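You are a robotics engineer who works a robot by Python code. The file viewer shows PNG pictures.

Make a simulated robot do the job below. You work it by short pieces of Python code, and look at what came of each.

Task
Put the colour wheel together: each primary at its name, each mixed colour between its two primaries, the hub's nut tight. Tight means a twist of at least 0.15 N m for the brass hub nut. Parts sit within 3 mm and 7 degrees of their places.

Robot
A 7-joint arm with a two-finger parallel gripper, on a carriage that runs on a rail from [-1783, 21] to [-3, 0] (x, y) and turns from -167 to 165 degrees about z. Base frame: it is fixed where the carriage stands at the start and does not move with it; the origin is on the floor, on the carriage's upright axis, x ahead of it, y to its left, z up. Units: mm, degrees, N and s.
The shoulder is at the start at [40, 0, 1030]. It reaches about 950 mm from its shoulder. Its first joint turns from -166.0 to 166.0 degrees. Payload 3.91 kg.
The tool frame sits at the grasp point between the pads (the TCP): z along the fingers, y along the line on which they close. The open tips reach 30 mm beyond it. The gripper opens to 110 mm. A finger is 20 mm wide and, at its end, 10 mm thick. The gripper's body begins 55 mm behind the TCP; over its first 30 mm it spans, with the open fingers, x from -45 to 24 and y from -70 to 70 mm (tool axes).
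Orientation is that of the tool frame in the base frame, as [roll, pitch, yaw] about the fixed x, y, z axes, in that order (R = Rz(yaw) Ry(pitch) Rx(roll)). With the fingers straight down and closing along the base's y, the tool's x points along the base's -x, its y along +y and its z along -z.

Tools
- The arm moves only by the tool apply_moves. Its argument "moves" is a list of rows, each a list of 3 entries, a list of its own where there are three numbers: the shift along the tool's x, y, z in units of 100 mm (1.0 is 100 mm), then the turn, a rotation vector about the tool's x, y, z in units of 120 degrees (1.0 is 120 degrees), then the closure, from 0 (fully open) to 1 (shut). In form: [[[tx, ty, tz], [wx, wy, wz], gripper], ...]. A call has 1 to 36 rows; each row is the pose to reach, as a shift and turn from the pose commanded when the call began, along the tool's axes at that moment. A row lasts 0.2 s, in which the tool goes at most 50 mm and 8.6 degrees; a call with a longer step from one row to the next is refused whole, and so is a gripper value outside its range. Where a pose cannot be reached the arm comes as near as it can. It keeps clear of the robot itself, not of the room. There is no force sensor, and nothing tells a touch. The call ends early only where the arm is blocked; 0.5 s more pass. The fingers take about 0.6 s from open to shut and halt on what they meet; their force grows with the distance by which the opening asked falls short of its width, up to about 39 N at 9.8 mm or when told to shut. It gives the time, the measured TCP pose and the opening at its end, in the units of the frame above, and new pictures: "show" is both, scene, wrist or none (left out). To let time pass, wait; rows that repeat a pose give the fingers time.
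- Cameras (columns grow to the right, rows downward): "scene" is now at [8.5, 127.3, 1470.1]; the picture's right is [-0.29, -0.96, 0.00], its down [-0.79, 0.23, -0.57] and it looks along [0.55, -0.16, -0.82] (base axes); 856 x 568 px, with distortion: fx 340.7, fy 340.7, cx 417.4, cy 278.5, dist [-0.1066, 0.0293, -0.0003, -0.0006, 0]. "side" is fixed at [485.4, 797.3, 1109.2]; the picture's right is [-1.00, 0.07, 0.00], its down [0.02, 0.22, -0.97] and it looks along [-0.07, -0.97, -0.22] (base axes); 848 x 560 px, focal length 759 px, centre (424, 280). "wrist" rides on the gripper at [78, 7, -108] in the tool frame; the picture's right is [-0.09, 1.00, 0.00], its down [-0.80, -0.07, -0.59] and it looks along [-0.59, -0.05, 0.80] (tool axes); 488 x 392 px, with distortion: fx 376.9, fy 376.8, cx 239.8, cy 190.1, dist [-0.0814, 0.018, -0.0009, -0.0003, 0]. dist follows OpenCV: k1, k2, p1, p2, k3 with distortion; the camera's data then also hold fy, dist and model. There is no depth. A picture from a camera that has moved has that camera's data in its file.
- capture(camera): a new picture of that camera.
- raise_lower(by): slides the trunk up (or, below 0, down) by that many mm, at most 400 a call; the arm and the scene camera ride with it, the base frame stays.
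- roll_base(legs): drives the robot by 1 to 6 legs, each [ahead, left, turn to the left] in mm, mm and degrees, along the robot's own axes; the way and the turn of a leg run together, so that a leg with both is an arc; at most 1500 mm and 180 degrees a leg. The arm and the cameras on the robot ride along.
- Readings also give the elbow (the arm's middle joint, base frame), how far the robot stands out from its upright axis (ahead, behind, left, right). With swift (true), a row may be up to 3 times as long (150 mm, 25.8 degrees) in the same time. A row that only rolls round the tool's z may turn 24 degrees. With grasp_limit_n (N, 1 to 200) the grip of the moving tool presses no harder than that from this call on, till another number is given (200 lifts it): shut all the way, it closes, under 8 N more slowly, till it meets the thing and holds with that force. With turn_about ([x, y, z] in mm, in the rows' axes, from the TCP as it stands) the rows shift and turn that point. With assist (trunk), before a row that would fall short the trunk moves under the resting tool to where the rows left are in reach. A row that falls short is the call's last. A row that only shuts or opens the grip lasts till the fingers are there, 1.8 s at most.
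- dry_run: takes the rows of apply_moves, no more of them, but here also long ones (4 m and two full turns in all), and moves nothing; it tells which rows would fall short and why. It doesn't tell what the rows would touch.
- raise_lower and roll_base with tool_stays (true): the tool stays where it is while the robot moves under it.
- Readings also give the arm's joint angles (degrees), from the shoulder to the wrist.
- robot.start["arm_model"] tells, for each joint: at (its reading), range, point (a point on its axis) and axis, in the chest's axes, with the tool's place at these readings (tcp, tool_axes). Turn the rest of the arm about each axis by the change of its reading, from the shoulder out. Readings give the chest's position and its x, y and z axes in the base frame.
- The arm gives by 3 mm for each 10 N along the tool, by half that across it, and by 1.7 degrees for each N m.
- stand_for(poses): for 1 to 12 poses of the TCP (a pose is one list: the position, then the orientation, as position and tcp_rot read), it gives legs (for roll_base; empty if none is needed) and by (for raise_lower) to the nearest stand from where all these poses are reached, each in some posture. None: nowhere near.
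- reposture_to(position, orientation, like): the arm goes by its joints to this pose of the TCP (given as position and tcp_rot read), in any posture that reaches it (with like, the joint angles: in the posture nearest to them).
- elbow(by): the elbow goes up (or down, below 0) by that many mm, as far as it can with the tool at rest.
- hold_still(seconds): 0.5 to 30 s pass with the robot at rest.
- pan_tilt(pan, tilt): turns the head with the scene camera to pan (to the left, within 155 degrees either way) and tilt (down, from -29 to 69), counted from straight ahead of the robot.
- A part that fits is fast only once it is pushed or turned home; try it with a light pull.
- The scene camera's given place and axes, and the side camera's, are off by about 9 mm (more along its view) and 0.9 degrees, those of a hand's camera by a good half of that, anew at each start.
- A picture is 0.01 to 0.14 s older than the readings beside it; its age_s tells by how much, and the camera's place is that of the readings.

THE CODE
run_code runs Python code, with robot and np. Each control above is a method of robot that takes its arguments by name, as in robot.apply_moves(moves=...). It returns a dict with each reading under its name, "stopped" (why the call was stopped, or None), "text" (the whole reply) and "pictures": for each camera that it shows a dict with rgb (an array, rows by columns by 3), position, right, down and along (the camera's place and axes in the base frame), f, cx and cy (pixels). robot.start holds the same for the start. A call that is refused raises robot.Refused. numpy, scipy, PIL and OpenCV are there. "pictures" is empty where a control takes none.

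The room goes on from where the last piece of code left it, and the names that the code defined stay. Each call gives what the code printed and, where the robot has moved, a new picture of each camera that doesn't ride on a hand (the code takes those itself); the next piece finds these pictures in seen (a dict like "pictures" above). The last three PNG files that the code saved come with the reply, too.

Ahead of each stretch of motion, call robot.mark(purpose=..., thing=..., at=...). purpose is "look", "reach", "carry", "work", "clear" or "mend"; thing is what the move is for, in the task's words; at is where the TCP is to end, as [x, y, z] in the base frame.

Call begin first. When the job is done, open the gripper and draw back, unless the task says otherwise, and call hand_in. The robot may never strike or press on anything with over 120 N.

Request:
begin()

```text
The code runs in /workdir/runs/start0.
t: 0.0
position: [434.0, -366.7, 1068.9]
tcp_rot: [179.9, 0.0, -179.9]
opening: 110.2
joint angles: [44.3, 23.6, 1.8, 86.6, -0.8, 69.8, -42.3]
elbow: [172.1, -130.9, 1363.1]
trunk travel left (down, up): [-475.0, 115.0]
robot x, y, heading: [4.3, 1.4, -0.1]
stands out: [488.0, 1994.0, 243.0, 436.0]
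chest position: [-0.3, -0.2, 1030.3]
chest axes: [[1.0, 0.0, 0.0], [0.0, 1.0, 0.0], [0.0, 0.0, 1.0]]
head pan, tilt: [-16.6, 55.0]
at 0 s; pictures: scene, side
```

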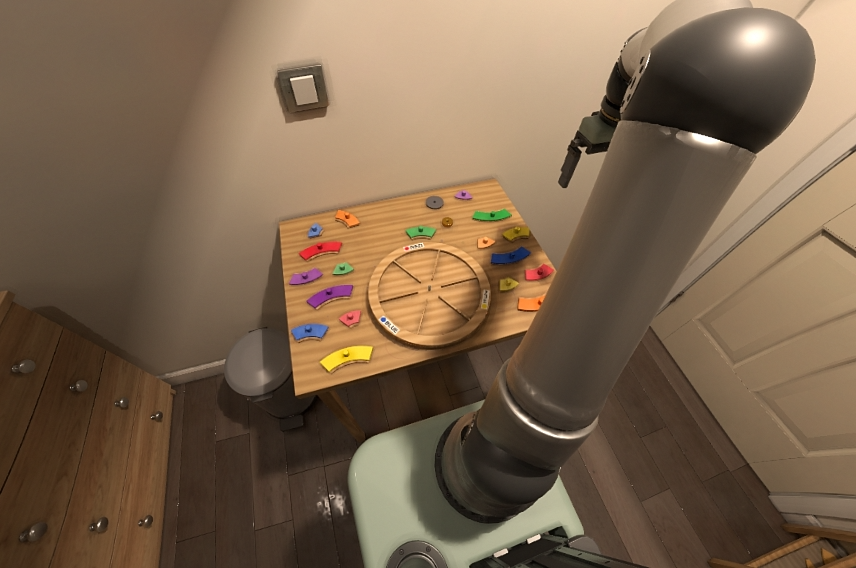

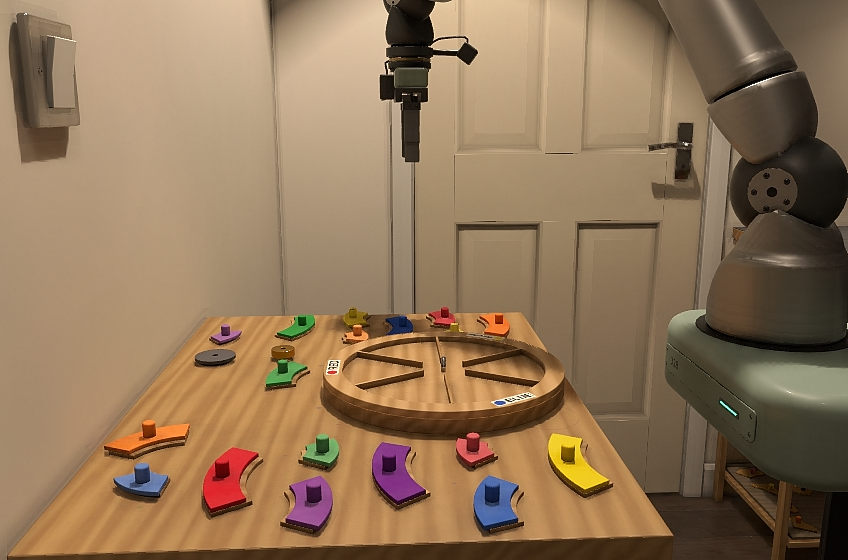

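```python
from PIL import Image
import cv2, os
print(robot.start.keys())
for k,v in robot.start.items():
    if k not in ('pictures',): print(k, v)
P=robot.start['pictures']
for k,p in P.items():
    print(k,{a:(b if a!='rgb' else b.shape) for a,b in p.items()})
def crop(p,box,s,name):
    im=Image.fromarray(p['rgb'] if isinstance(p,dict) else p).crop(box)
    im=im.resize((im.width*s,im.height*s),Image.LANCZOS); im.save(name)
crop(P['scene'],(270,165,570,405),5,'a.png')
crop(P['side'],(80,290,640,560),3,'b.png')
print(os.getcwd())
```

```text
dict_keys(['stopped', 'text', 't', 'position', 'tcp_rot', 'opening', 'joint angles', 'elbow', 'trunk travel left (down, up)', 'robot x, y, heading', 'stands out', 'chest position', 'chest axes', 'head pan, tilt', 'pictures', 'arm_model'])
stopped None
text t: 0.0
position: [434.0, -366.7, 1068.9]
tcp_rot: [179.9, 0.0, -179.9]
opening: 110.2
joint angles: [44.3, 23.6, 1.8, 86.6, -0.8, 69.8, -42.3]
elbow: [172.1, -130.9, 1363.1]
trunk travel left (down, up): [-475.0, 115.0]
robot x, y, heading: [4.3, 1.4, -0.1]
stands out: [488.0, 1994.0, 243.0, 436.0]
chest position: [-0.3, -0.2, 1030.3]
chest axes: [[1.0, 0.0, 0.0], [0.0, 1.0, 0.0], [0.0, 0.0, 1.0]]
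head pan, tilt: [-16.6, 55.0]
t 0.0
position [434.0, -366.7, 1068.9]
tcp_rot [179.9, 0.0, -179.9]
opening 110.2
joint angles [44.3, 23.6, 1.8, 86.6, -0.8, 69.8, -42.3]
elbow [172.1, -130.9, 1363.1]
trunk travel left (down, up) [-475.0, 115.0]
robot x, y, heading [4.3, 1.4, -0.1]
stands out [488.0, 1994.0, 243.0, 436.0]
chest position [-0.3, -0.2, 1030.3]
chest axes [[1.0, 0.0, 0.0], [0.0, 1.0, 0.0], [0.0, 0.0, 1.0]]
head pan, tilt [-16.6, 55.0]
arm_model {'at': [44.26, 23.55, 1.79, 86.65, -0.77, 69.8, -42.34], 'range': [[-164.0, 164.0], [-84.0, 118.0], [-147.0, 147.0], [2.0, 147.0], [-164.0, 164.0], [-115.0, 115.0], [-172.0, 172.0]], 'point': [[40.0, 0.0, -160.0], [40.0, 0.0, 0.0], [72.6, -31.8, 104.5], [174.4, -129.3, 333.2], [263.6, -211.3, 329.0], [433.4, -366.1, 244.5], [433.4, -366.1, 174.5]], 'axis': [[0.0, 0.0, -1.0], [0.6979, 0.7162, 0.0], [0.2862, -0.2789, 0.9167], [0.677, 0.7358, 0.0125], [0.6936, -0.6323, -0.3451], [0.6737, 0.739, -0.0001], [0.0, -0.0001, -1.0]], 'slides': [False, False, False, False, False, False, False], 'tcp': [433.4, -366.1, 39.5], 'tool_axes': [[-1.0, 0.0002, 0.0], [0.0002, 1.0, -0.0001], [0.0, -0.0001, -1.0]]}
scene {'position': array([   8.5,  127.3, 1470.1]), 'right': array([-0.2862, -0.9582,  0.    ]), 'down': array([-0.7853,  0.2345, -0.573 ]), 'along': array([ 0.549 , -0.164 , -0.8196]), 'f': 340.7, 'cx': 417.4, 'cy': 278.5, 'fy': 340.7, 'dist': array([-0.1066,  0.0293, -0.0003, -0.0006,  0.    ]), 'model': 'radial', 'age_s': 0.028, 'rgb': (568, 856, 3)}
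wrist {'position': array([ 356.7, -359. , 1177.2]), 'right': array([0.0889, 0.996 , 0.    ]), 'down': array([ 0.7998, -0.0715,  0.5959]), 'along': array([ 0.5935, -0.0531, -0.8031]), 'f': 376.9, 'cx': 239.8, 'cy': 190.1, 'fy': 376.8, 'dist': array([-0.0814,  0.018 , -0.0009, -0.0003,  0.    ]), 'model': 'radial', 'age_s': 0.016, 'rgb': (392, 488, 3)}
side {'position': array([ 485.4,  797.3, 1109.2]), 'right': array([-0.9977,  0.068 ,  0.    ]), 'down': array([ 0.0151,  0.2222, -0.9749]), 'along': array([-0.0663, -0.9726, -0.2228]), 'f': 759.1, 'cx': 424.0, 'cy': 280.0, 'age_s': 0.092, 'rgb': (560, 848, 3)}
/workdir/runs/start0
at 0 s; pictures: a.png, b.png
```

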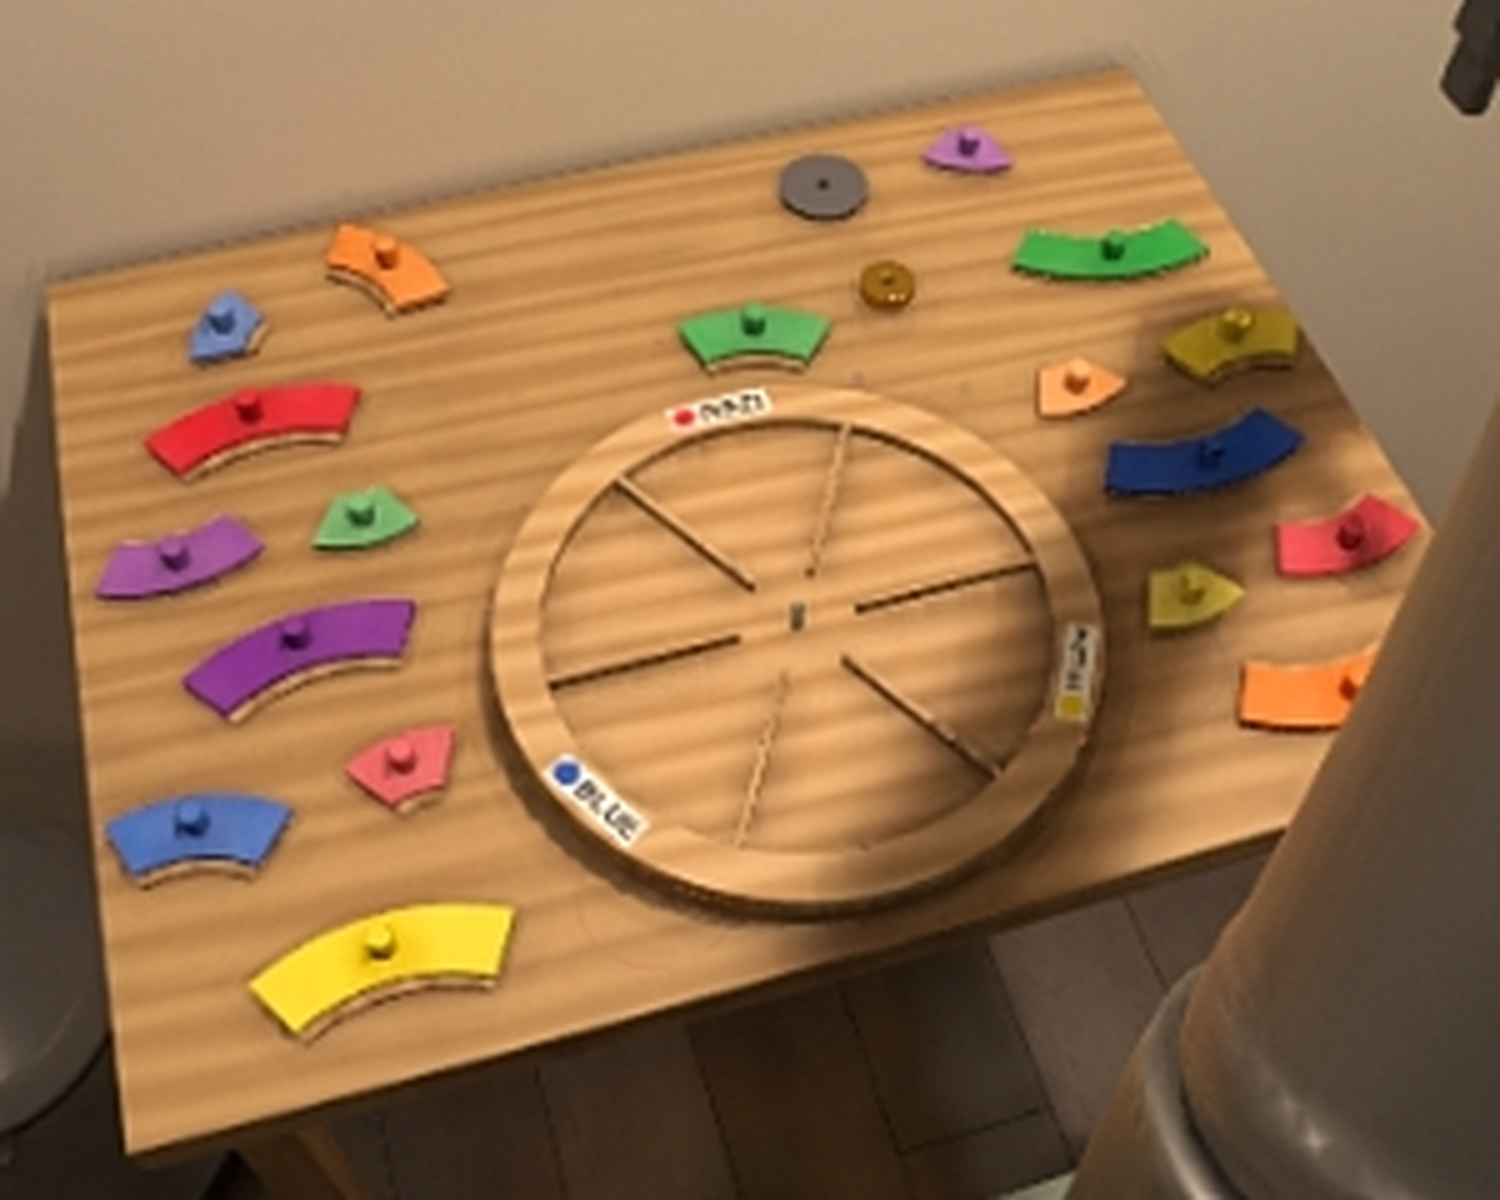

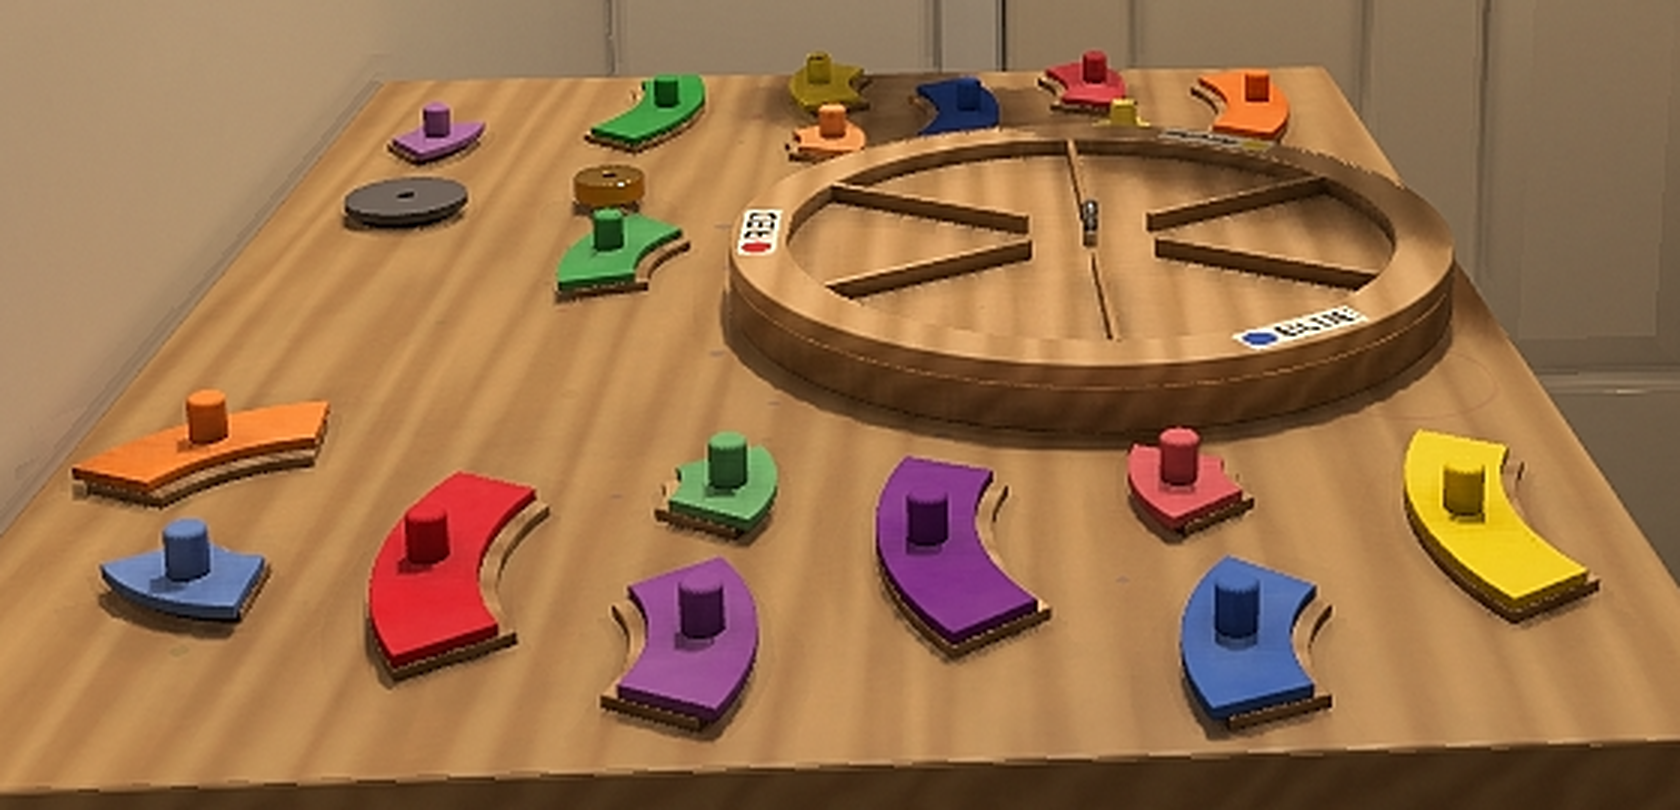

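```python
import time
# average several captures to reduce grain
def avgcap(cam,n=6):
    ims=[];
    for i in range(n):
        r=robot.capture(camera=cam); p=r['pictures'][cam]; ims.append(p['rgb'].astype(float))
    q=dict(p); q['rgb']=np.clip(np.mean(ims,0)+.5,0,255).astype(np.uint8); q['std']=np.std(ims,0).mean()
    return q
S0=avgcap('side',4); C0=avgcap('scene',4); W0=avgcap('wrist',4)
print(S0['std'],C0['std'],W0['std'])
crop(S0,(95,410,365,545),6,'a.png')
crop(S0,(350,410,620,545),6,'b.png')
crop(W0,(0,0,488,392),2,'c.png')
```

```text
0.601248587573262 0.6196754090009936 4.737866410035006
at 0 s; pictures: a.png, b.png, c.png
```

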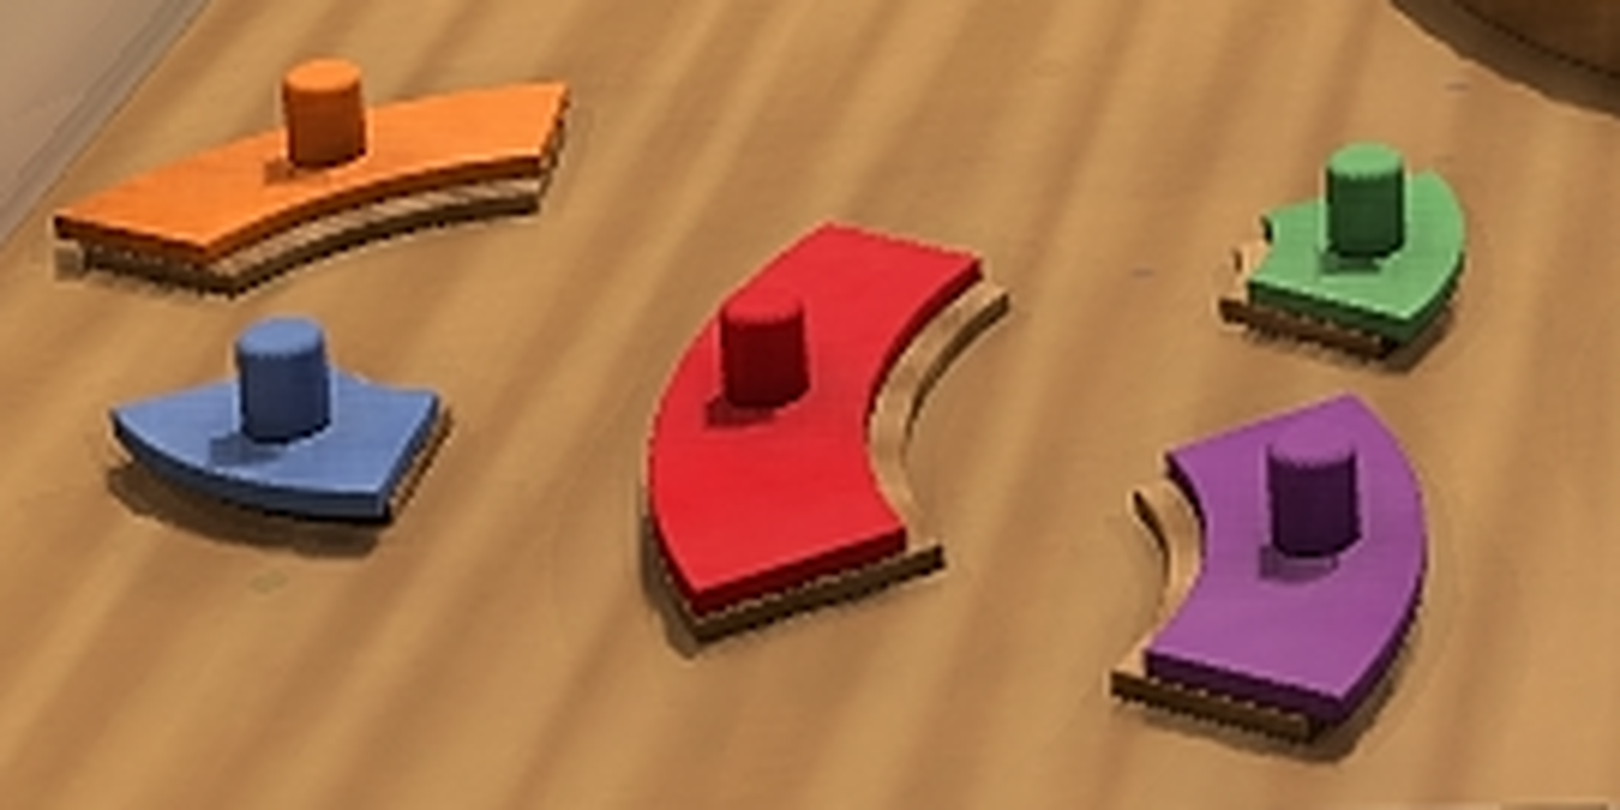

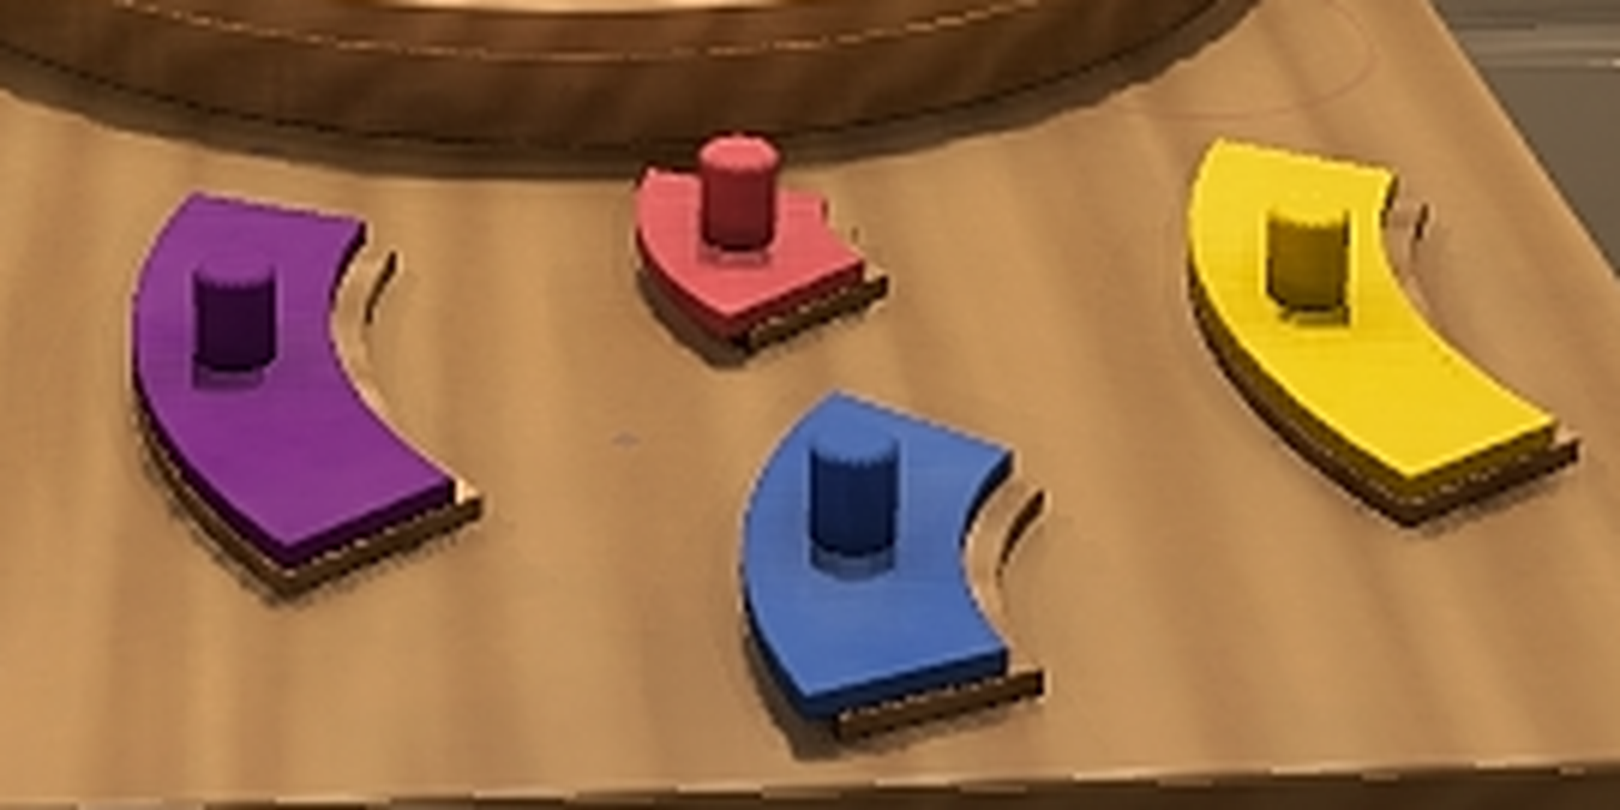

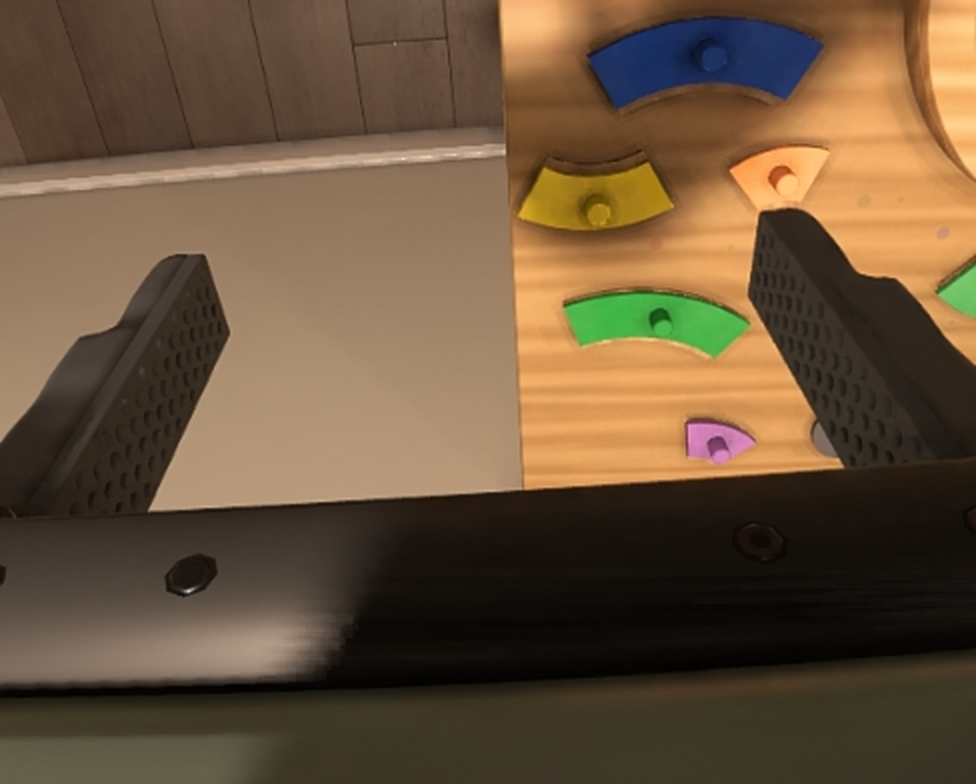

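```python
from scipy.spatial.transform import Rotation as Ro
from scipy.optimize import least_squares
np.set_printoptions(precision=2,suppress=True,linewidth=150)
class Cam:
    def __init__(s,p):
        R=np.array([p['right'],p['down'],p['along']],float).T
        u,_,vt=np.linalg.svd(R); s.R=u@vt; s.t=np.array(p['position'],float)
        s.fx=p['f']; s.fy=p.get('fy',p['f']); s.cx=p['cx']; s.cy=p['cy']; s.d=np.array(p.get('dist',np.zeros(5)),float)
        s.rgb=p['rgb']
    def copy(s):
        import copy; return copy.copy(s)
    def adj(s,x):
        c=s.copy(); c.t=s.t+s.R@x[:3]; c.R=s.R@Ro.from_rotvec(np.radians(x[3:6])).as_matrix(); return c
    def proj(s,X):
        X=np.asarray(X,float); q=(X-s.t)@s.R; x=q[...,0]/q[...,2]; y=q[...,1]/q[...,2]
        k1,k2,p1,p2,k3=s.d; r2=x*x+y*y; g=1+k1*r2+k2*r2**2+k3*r2**3
        xd=x*g+2*p1*x*y+p2*(r2+2*x*x); yd=y*g+p1*(r2+2*y*y)+2*p2*x*y
        return np.stack([s.fx*xd+s.cx,s.fy*yd+s.cy],-1)
    def ray(s,uv):
        uv=np.asarray(uv,float); xd=(uv[...,0]-s.cx)/s.fx; yd=(uv[...,1]-s.cy)/s.fy
        x,y=xd.copy(),yd.copy(); k1,k2,p1,p2,k3=s.d
        for i in range(12):
            r2=x*x+y*y; g=1+k1*r2+k2*r2**2+k3*r2**3
            x=(xd-2*p1*x*y-p2*(r2+2*x*x))/g; y=(yd-p1*(r2+2*y*y)-2*p2*x*y)/g
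        d=np.stack([x,y,np.ones_like(x)],-1)@s.R.T
        return d/np.linalg.norm(d,axis=-1,keepdims=True)
    def onz(s,uv,z):
        d=s.ray(uv); return s.t+d*((z-s.t[2])/d[...,2])[...,None]
def tri(obs):
    A=np.zeros((3,3));b=np.zeros(3)
    for c,uv in obs:
        d=c.ray(uv); M=np.eye(3)-np.outer(d,d); A+=M; b+=M@c.t
    X=np.linalg.solve(A,b); return X,[c.proj(X)-uv for c,uv in obs]
cS,cC,cW0=Cam(S0),Cam(C0),Cam(W0)
sc=dict(rO=(248,403),pO=(295,630),yO=(380,938),gO=(1113,243),bO=(1212,452),oO=(1353,683),oM=(385,250),pM=(175,552),bM=(192,815),gM=(753,317),yM=(1237,320),rM=(1352,533),bI=(222,315),gI=(362,510),rI=(402,755),pI=(968,138),oI=(1078,375),yI=(1192,585),wash=(823,184),nut=(886,278),stud=(798,606))
sd=dict(rO=(426,513),pO=(927,500),yO=(1463,470),gO=(665,78),bO=(968,82),oO=(1257,73),oM=(207,397),pM=(701,588),bM=(1237,585),gM=(608,214),yM=(818,57),rM=(1094,55),bI=(186,527),gI=(728,440),rI=(1180,436),pI=(436,107),oI=(832,108),yI=(1123,102),wash=(405,194),nut=(609,174),stud=(1090,203))
uC={k:np.array(v)/5+(270,165)-np.array(.5) for k,v in sc.items()}
uS={k:np.array(v)/3+(80,290)-np.array(.5) for k,v in sd.items()}
K0={}
for k in sc:
    X,e=tri([(cC,uC[k]),(cS,uS[k])]); K0[k]=X; print(k,X,e)
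uW={k:np.array(v)/2-.5 for k,v in dict(bO=(712,57),yM=(598,212),oI=(787,184),gO=(662,325),pI=(720,452)).items()}
for k in uW:
    print(k,tri([(cC,uC[k]),(cS,uS[k]),(cW0,uW[k])]))
```

```text
rO [613.21 205.29 821.63] [array([-0.03, -0.34]), array([0.78, 0.69])]
pO [473.45 201.44 818.43] [array([ 0.04, -0.84]), array([1.84, 1.35])]
yO [315.   189.36 816.57] [array([ 0.26, -1.44]), array([3.09, 1.61])]
gO [ 590.9  -258.34  819.77] [array([0.04, 0.83]), array([-1.12, -1.09])]
bO [ 446.17 -248.    816.98] [array([0. , 0.4]), array([-0.53, -0.45])]
oO [ 306.12 -251.82  817.21] [array([-0.  ,  0.09]), array([-0.12, -0.09])]
oM [697.21 120.59 822.96] [array([0.03, 0.22]), array([-0.46, -0.44])]
pM [533.41 250.68 819.44] [array([ 0.  , -0.81]), array([1.93, 1.52])]
bM [392.57 257.8  818.51] [array([ 0.22, -1.43]), array([3.43, 2.07])]
gM [594.05 -55.02 820.57] [array([0.03, 0.43]), array([-0.69, -0.65])]
yM [ 519.96 -298.33  818.66] [array([0.03, 1.17]), array([-1.51, -1.4 ])]
rM [ 381.53 -292.02  817.11] [array([-0.  ,  0.27]), array([-0.34, -0.27])]
bI [676.82 211.15 822.79] [array([-0.02, -0.18]), array([0.42, 0.38])]
gI [532.03 160.38 819.8 ] [array([-0.02, -0.8 ]), array([1.67, 1.35])]
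rI [395.72 165.18 818.72] [array([ 0.12, -1.28]), array([2.64, 1.69])]
pI [ 690.1  -212.39  821.25] [array([0.09, 0.99]), array([-1.44, -1.49])]
oI [ 510.05 -202.62  818.83] [array([0.01, 0.51]), array([-0.7 , -0.63])]
yI [ 376.2  -203.44  818.07] [array([-0. ,  0.1]), array([-0.14, -0.11])]
wash [ 687.99 -125.21  809.35] [array([0.12, 1.26]), array([-2.  , -2.01])]
nut [ 604.31 -132.68  813.67] [array([0.08, 1.28]), array([-1.95, -1.86])]
stud [408.7  -19.71 832.25] [array([-0.01,  0.23]), array([-0.37, -0.27])]
bO (array([ 448.39, -255.47,  812.63]), [array([1.91, 0.17]), array([-2.26,  1.1 ]), array([ 4.26, -1.11])])
yM (array([ 522.64, -308.  ,  813.68]), [array([2.4 , 1.01]), array([-3.06,  0.18]), array([4.64, 0.02])])
oI (array([ 513.41, -211.11,  813.69]), [array([2.2 , 0.19]), array([-2.96,  1.29]), array([ 4.82, -1.27])])
gO (array([ 595.25, -269.97,  813.52]), [array([2.86, 0.58]), array([-3.27,  1.  ]), array([ 5.32, -0.11])])
pI (array([ 696.7 , -225.43,  814.  ]), [array([3.2 , 0.63]), array([-4.21,  1.03]), array([ 5.56, -0.17])])
at 0 s; pictures: none, as the robot has not moved
```

```python
def C5(p): return np.array(p)/5+(270,165)-np.array(.5)
def S3(p): return np.array(p)/3+(80,290)-np.array(.5)
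print('far right corner',tri([(cC,C5((1123,65))),(cS,S3((382,82)))]))
for n,p in dict(fl=(47,290),fr=(1123,65),nl=(128,1155),ne=(1290,820)).items(): print(n,cC.onz(C5(p),798))
for n,p in dict(fr=S3((382,82)),nr=S3((1326,68)),nl=(672,535),fl=(8,558)).items(): print(n,cS.onz(np.array(p,float),798))
# switch
crop(C0,(260,50,350,135),8,'a.png'); crop(S0,(0,0,110,180),5,'b.png')
crop(S0,(300,0,520,190),5,'c.png')
```

```text
far right corner (array([ 743.43, -337.78,  801.42]), [array([0.15, 1.97]), array([-2.67, -2.87])])
fl [750.89 307.38 798.  ]
fr [ 756.04 -343.71  798.  ]
nl [256.92 305.91 798.  ]
ne [ 259.8  -201.85  798.  ]
fr [ 738.75 -333.45  798.  ]
nr [ 257.01 -327.55  798.  ]
nl [266.43 302.   798.  ]
fl [746.25 298.93 798.  ]
at 0 s; pictures: a.png, b.png, c.png
```

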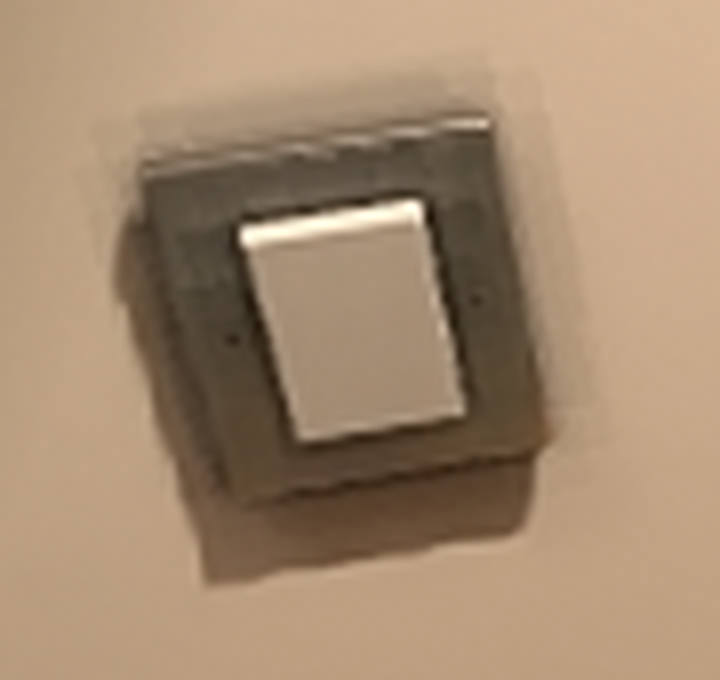

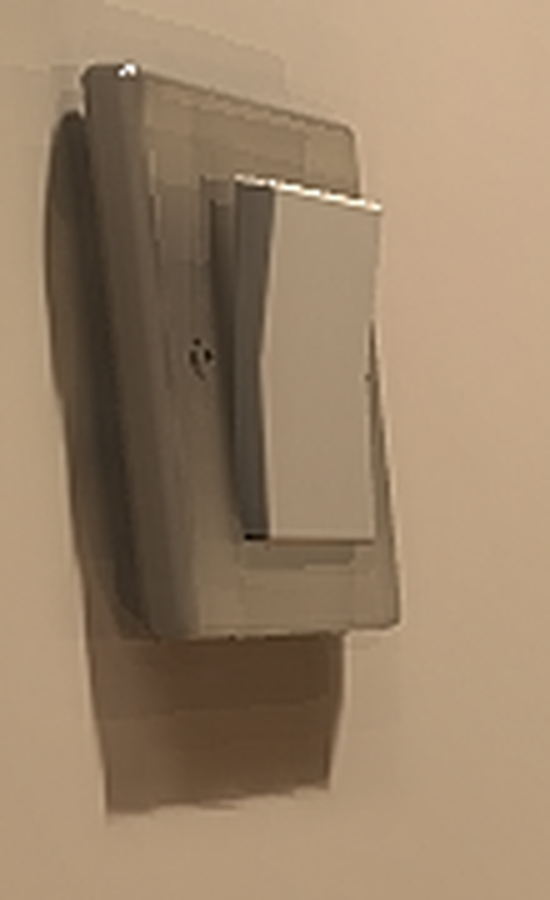

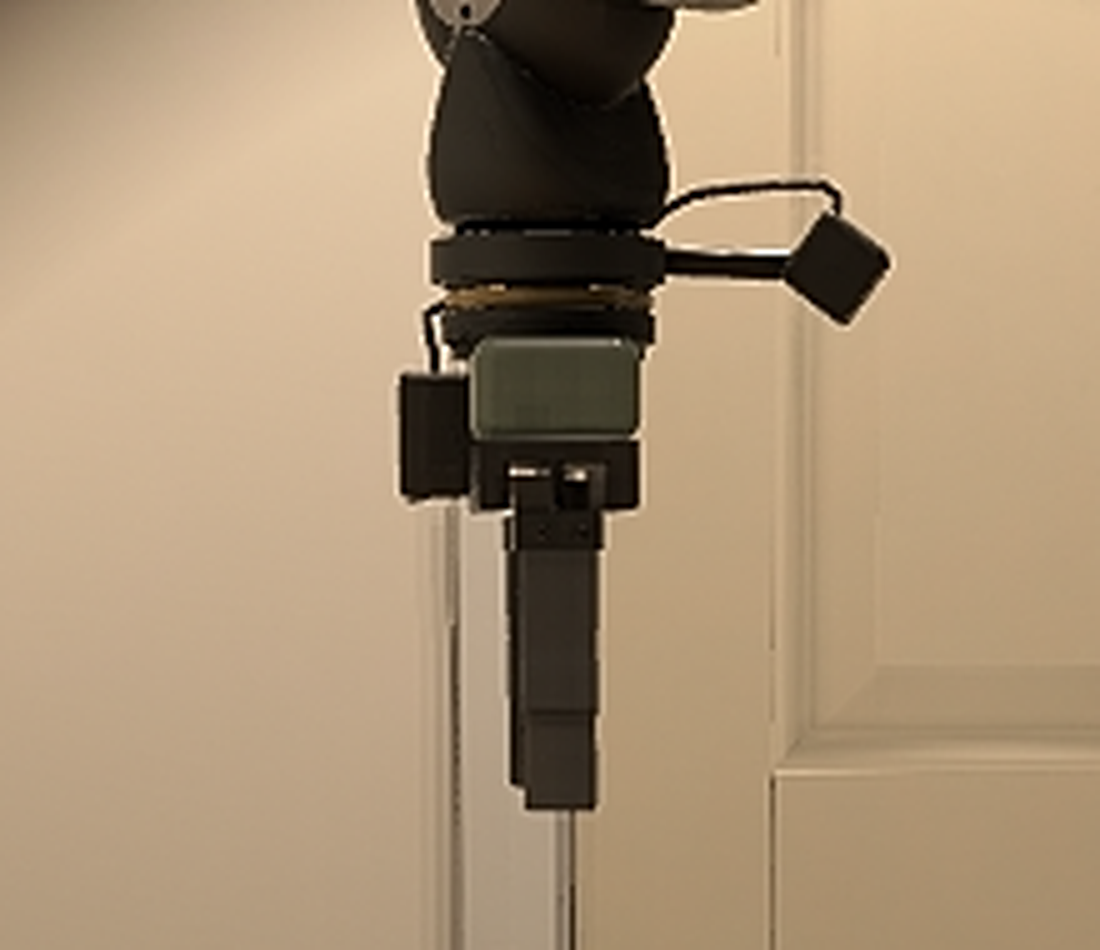

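```python
c8=lambda p:np.array(p)/8+(260,50)-np.array(.5); s5=lambda p:np.array(p)/5-np.array(.5)
for a,b in [((147,165),(130,68)),((490,124),(353,128)),((545,445),(398,627)),((242,240),(276,185)),((462,413),(375,540)),((235,340),(200,357))]:
    print(tri([(cC,c8(a)),(cS,s5(b))]))
def Rpy(r): return Ro.from_euler('xyz',r,degrees=True).as_matrix()
def Rdown(psi): # psi=0: tool x along -x, camera toward robot
    return Ro.from_euler('z',psi,degrees=True).as_matrix()@np.diag([-1.,1,-1])
p0=np.array(robot.start['position']);R0=Rpy(robot.start['tcp_rot'])
def row(p0,R0,p,R,g): return [list(map(float,R0.T@(np.array(p)-p0)/100)),list(map(float,Ro.from_matrix(R0.T@R).as_rotvec(degrees=True)/120)),float(g)]
for tgt,psi in [((446,-250,840),0),((306,-252,840),0),((315,189,840),0),((697,120,840),0),((300,-20,850),0),((300,-20,850),120),((300,-20,850),-120)]:
    r=robot.dry_run(moves=[row(p0,R0,tgt,Rdown(psi),.7)]); print(tgt,psi,r['text'])
```

```text
(array([ 742.29,  187.12, 1183.11]), [array([1.86, 3.65]), array([-5.18, -9.33])])
(array([ 740.74,  104.75, 1181.87]), [array([1.34, 3.14]), array([-3.84, -6.9 ])])
(array([ 740.71,  107.76, 1098.9 ]), [array([1.01, 2.81]), array([-4.09, -6.14])])
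(array([ 729.75,  169.47, 1167.67]), [array([1.61, 3.4 ]), array([-4.72, -8.26])])
(array([ 735.83,  127.28, 1113.64]), [array([1.1 , 2.86]), array([-4.15, -6.41])])
(array([ 739.77,  178.71, 1140.7 ]), [array([1.26, 2.75]), array([-4.19, -6.81])])
(446, -250, 840) 0 every row is in reach
(306, -252, 840) 0 every row is in reach
(315, 189, 840) 0 every row is in reach
(697, 120, 840) 0 every row is in reach
(300, -20, 850) 0 would fall short: row 1 (row 1: joint 4 at its end (1 is at the shoulder); short by 44.0 mm and 0.0 degrees; the last pose is in reach with the trunk moved by -100.0 mm; with assist the robot looks for a place from which the rows are in reach)
(300, -20, 850) 120 would fall short: row 1 (row 1: joint 4 at its end (1 is at the shoulder); short by 46.0 mm and 13.0 degrees; the last pose is in reach with the trunk moved by -100.0 mm; with assist the robot looks for a place from which the rows are in reach)
(300, -20, 850) -120 would fall short: row 1 (row 1: joint 4 at its end (1 is at the shoulder); short by 46.0 mm and 13.0 degrees; the last pose is in reach with the trunk moved by -100.0 mm; with assist the robot looks for a place from which the rows are in reach)
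at 0 s; pictures: scene, side
```

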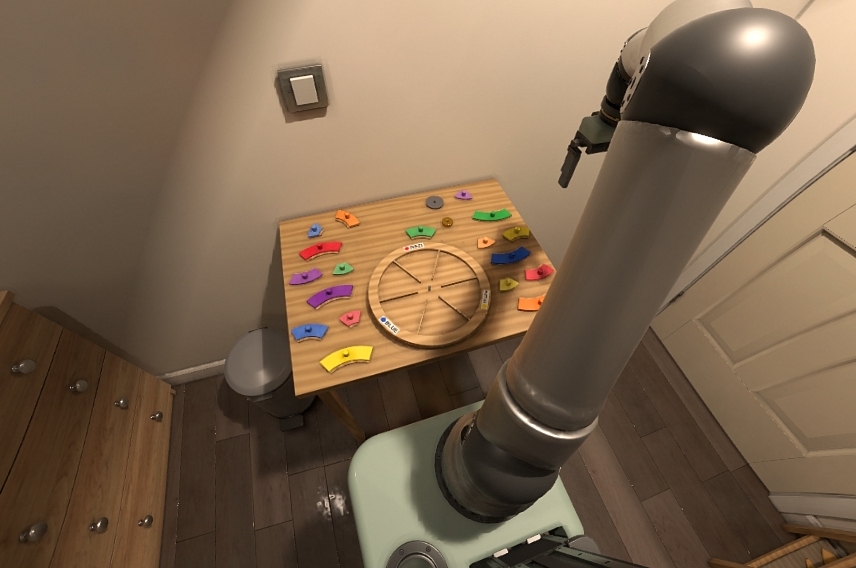

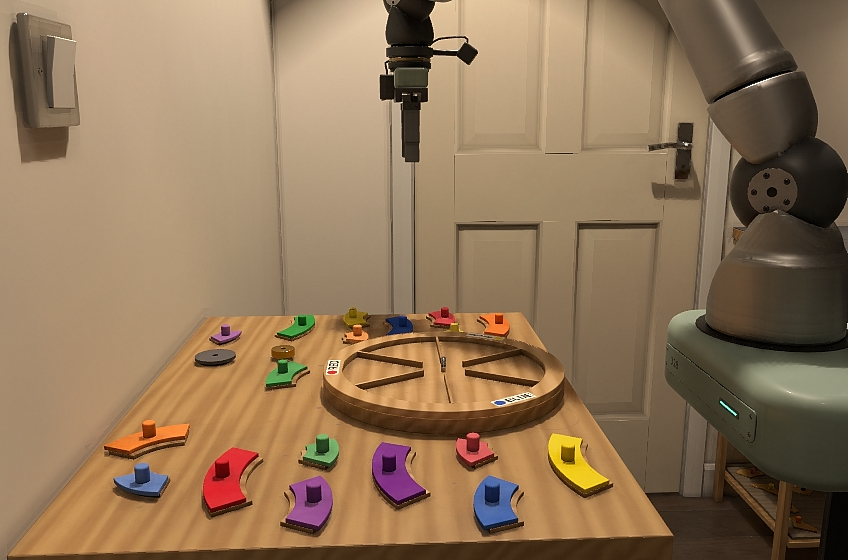

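```python
for p in [(368,441),(420,421),(478,402),(349,470)]: print(p,cC.onz(np.array(p,float),870),cC.onz(np.array(p,float),850))
poses=[[306,-20,860,180,0,180],[306,-20,850,180,0,180],[697,120,840,180,0,180],[690,-212,840,180,0,180],[677,211,840,180,0,180],[306,-252,840,180,0,180],[315,189,840,180,0,180],[306,-20,900,180,0,180]]
print(robot.stand_for(poses=poses)['text'])
AM=robot.start['arm_model']
def fk(q,chest=np.array([0,0,1030.])):
    pts=np.array(AM['point'],float); ax=np.array(AM['axis'],float); T=np.eye(4); out=[]
    for i in range(7):
        out.append(T[:3,:3]@pts[i]+T[:3,3]+chest)
        R=Ro.from_rotvec(ax[i]/np.linalg.norm(ax[i])*np.radians(q[i]-AM['at'][i])).as_matrix()
        M=np.eye(4);M[:3,:3]=R;M[:3,3]=pts[i]-R@pts[i]; T=T@M
    return T[:3,:3]@np.array(AM['tcp'])+T[:3,3]+chest, T[:3,:3]@np.array(AM['tool_axes']).T, np.array(out)
for q4 in (2,10,20,30,130,140,147):
    p,R,o=fk([0,0,0,q4,0,0,0]); print(q4,np.linalg.norm(o[5]-o[1]))
def ik(p,R,chest,q0=(0,20,0,100,0,60,0)):
    def f(q):
        a,B,_=fk(q,chest); return np.r_[a-p,Ro.from_matrix(B.T@R).as_rotvec()*300,q[2]*.05]
    s=least_squares(f,np.array(q0,float)); return s.x,s.cost
for dz in (-100,-140,-180):
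    print(dz)
    for P_ in poses:
        print(P_[:3],*ik(np.array(P_[:3]),Rdown(0),np.array([0,0,1030.+dz])))
print(ik(np.array([400,0,850]),Rdown(30),np.array([0,0,900.])))
```

```text
(368, 441) [121.37 178.23 870.  ] [125.13 179.92 850.  ]
(420, 421) [128.09  86.92 870.  ] [132.08  85.58 850.  ]
(478, 402) [129.19 -18.81 870.  ] [133.21 -23.68 850.  ]
(349, 470) [ 86.64 216.93 870.  ] [ 89.25 219.91 850.  ]
legs: []
by: -100.0
2 741.1564401539728
10 743.7328529923341
20 741.8618265841521
30 734.3488642537735
130 381.76466104470353
140 324.76736729720636
147 283.4000699870448
-100
[306, -20, 860] [  4.31  -5.39  -0.   144.39  -0.    40.99  -4.3 ] 1.0195566250076839e-25
[306, -20, 850] [  4.31  -3.96   0.   145.12  -0.    38.83  -4.3 ] 8.960703369423641e-26
[697, 120, 840] [-10.35  50.88  -0.    60.39  -0.    68.72  10.35] 2.0257579318666992e-23
[690, -212, 840] [ 18.07  54.12  -0.    54.18  -0.    71.7  -18.07] 9.488535933441239e-26
[677, 211, 840] [-18.32  51.5    0.    59.21  -0.    69.28  18.33] 1.8623531572187048e-19
[306, -252, 840] [ 43.46  10.48   0.   129.59  -0.    39.92 -43.45] 2.3125449828193786e-26
[315, 189, 840] [-34.49   6.43   0.   135.11  -0.    38.45  34.5 ] 3.8579400907412484e-26
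[306, -20, 900] [  4.31 -10.37   0.   140.98  -0.    49.38  -4.31] 6.2120377285806735e-25
-140
[306, -20, 860] [  4.31 -10.37   0.   140.98  -0.    49.38  -4.31] 6.2120377285806735e-25
[306, -20, 850] [  4.31  -9.24   0.   141.9   -0.    47.33  -4.31] 1.2989019271735516e-24
[697, 120, 840] [-10.35  49.07  -0.    57.34  -0.    73.59  10.35] 1.705382317023608e-23
[690, -212, 840] [ 18.07  52.55   0.    50.75  -0.    76.69 -18.07] 3.146575222348721e-26
[677, 211, 840] [-18.32  49.73   0.    56.1   -0.    74.17  18.33] 5.531173708461597e-19
[306, -252, 840] [ 43.46   6.11  -0.   127.08  -0.    46.8  -43.45] 1.0181409532840823e-26
[315, 189, 840] [-34.49   1.7   -0.   132.47  -0.    45.82  34.5 ] 3.711390837842474e-26
[306, -20, 900] [  4.31 -14.22   0.   136.92  -0.    57.29  -4.31] 2.983414026358233e-24
-180
[306, -20, 860] [  4.31 -14.22   0.   136.92  -0.    57.29  -4.31] 2.983414026358233e-24
[306, -20, 850] [  4.31 -13.36   0.   137.99  -0.    55.36  -4.31] 2.2669876530212526e-24
[697, 120, 840] [-10.35  47.9    0.    53.13  -0.    78.97  10.35] 2.571796067807145e-22
[690, -212, 840] [ 18.07  51.77   0.    45.88  -0.    82.34 -18.07] 2.5282480924266848e-26
[677, 211, 840] [-18.32  48.62   0.    51.78  -0.    79.59  18.33] 1.0720480973657784e-26
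[306, -252, 840] [ 43.46   2.46  -0.   123.91  -0.    53.62 -43.45] 1.2646721004654743e-25
[315, 189, 840] [-34.49  -2.2   -0.   129.15  -0.    53.04  34.5 ] 1.3466682655155987e-25
[306, -20, 900] [  4.31 -17.01  -0.   132.28  -0.    64.73  -4.31] 2.1283284808103992e-23
(array([  0.01,   5.25,   0.  , 128.16,  -0.  ,  46.58, -30.  ]), np.float64(2.7574921388413624e-24))
at 0 s; pictures: scene, side
```

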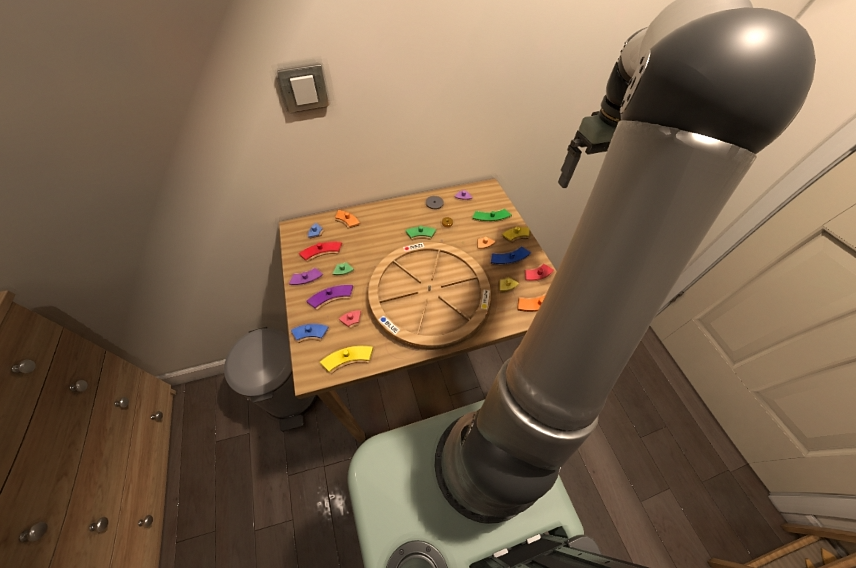

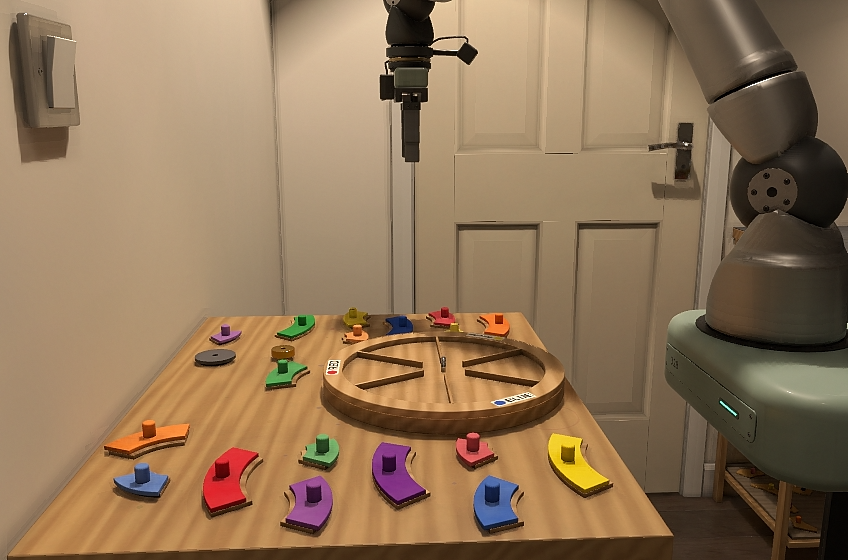

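```python
from scipy.spatial.transform import Slerp
from scipy.interpolate import PchipInterpolator
ST=dict(p=np.array(robot.start['position'],float),R=Rdown(0),g=0.0,last=robot.start)
LOG=[]; V=[]
def Rtool(psi,lean=0.0):
    # lean>0: wrist leans to the camera side (about the closing axis)
    return Rdown(psi)@Ro.from_euler('y',-lean,degrees=True).as_matrix()
print(Rtool(0,15)[:,2])
def gap(w): return float(np.clip(1-w/110.,0,1))
def send(poses,**kw):
    r=None
    for i in range(0,len(poses),36):
        ch=poses[i:i+36]
        r=robot.apply_moves(moves=[row(ST['p'],ST['R'],p,R,g) for p,R,g in ch],**kw)
        ST['p'],ST['R'],ST['g']=np.array(ch[-1][0],float),ch[-1][1],ch[-1][2]; ST['last']=r
        pm=np.array(r['position']);Rm=Rpy(r['tcp_rot'])
        e=Ro.from_matrix(Rm@ST['R'].T).as_rotvec(degrees=True)
        LOG.append(dict(p=ST['p'].copy(),R=ST['R'].copy(),pm=pm,Rm=Rm,q=r['joint angles'],t=r['t'],o=r['opening']))
        print('t %.1f'%r['t'],'at',pm,'err',pm-ST['p'],e,'open',r['opening'],'q',r['joint angles'],'chest',r['chest position'],r['stopped'] or '')
        if r['stopped']: print(r['text']); raise RuntimeError('stopped')
    return r
def ease(n):
    s=np.arange(1,n+1)/n
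    return .5*s+.5*(3*s**2-2*s**3) if n>2 else s
def line(p,R,g=None,vmax=40,wmax=8.2,nmin=1,frm=None):
    p0,R0,g0=frm or (ST['p'],ST['R'],ST['g']); g=g0 if g is None else g; p=np.array(p,float)
    rv=Ro.from_matrix(R0.T@R).as_rotvec(); n=nmin
    while True:
        s=ease(n); ds=np.diff(np.r_[0,s]).max()
        if ds*np.linalg.norm(p-p0)<=vmax and ds*np.degrees(np.linalg.norm(rv))<=wmax: break
        n+=1
    return [(p0+(p-p0)*a,R0@Ro.from_rotvec(rv*a).as_matrix(),g0+(g-g0)*a) for a in s]
def snap(tag,n=8,fixed=False):
    r=ST['last']; w=avgcap('wrist',n)
    v=dict(tag=tag,cam=Cam(w),pm=np.array(r['position']),Rm=Rpy(r['tcp_rot']),pc=ST['p'].copy(),Rc=ST['R'].copy(),o=r['opening'],q=r['joint angles'])
    if fixed: v['side']=Cam(avgcap('side',2)); v['scene']=Cam(avgcap('scene',2))
    V.append(v); return v
v=snap('start',12,True)
robot.mark(purpose='reach',thing='large blue piece',at=[448,-255,840])
send(line((440,-258,1062),Rtool(30),gap(32)))
v=snap('high',12,True); crop(v['cam'].rgb,(0,0,488,280),3,'a.png')
r=robot.raise_lower(by=-150); print(r['text']); ST['p']=ST['p']+(0,0,-150); ST['last']=r
v=snap('low',12,True); crop(v['cam'].rgb,(0,0,488,280),3,'b.png')
```

```text
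[ 0.26  0.   -0.97]
t 1.4 at [ 439.7 -255.6 1063.2] err [-0.3  2.4  1.2] [-0.4  -0.11 -0.1 ] open 32.3 q [40.2, 14.6, 9.0, 101.0, -2.7, 64.3, -60.1] chest [-0.3, -0.3, 1030.3] 
t: 3.8
position: [439.8, -255.9, 913.2]
tcp_rot: [-179.8, 0.0, -149.7]
opening: 32.3
joint angles: [40.7, 14.7, 9.6, 100.8, -2.8, 64.6, -60.4]
elbow: [145.2, -82.0, 1238.5]
trunk travel left (down, up): [-325.0, 265.0]
robot x, y, heading: [4.3, 1.4, -0.1]
stands out: [493.0, 1994.0, 243.0, 316.0]
chest position: [0.3, -1.0, 880.4]
chest axes: [[1.0, 0.0, 0.0], [0.0, 1.0, 0.0], [0.0, 0.0, 1.0]]
head pan, tilt: [-16.6, 55.0]
at 4 s; pictures: scene, side, a.png, b.png
```

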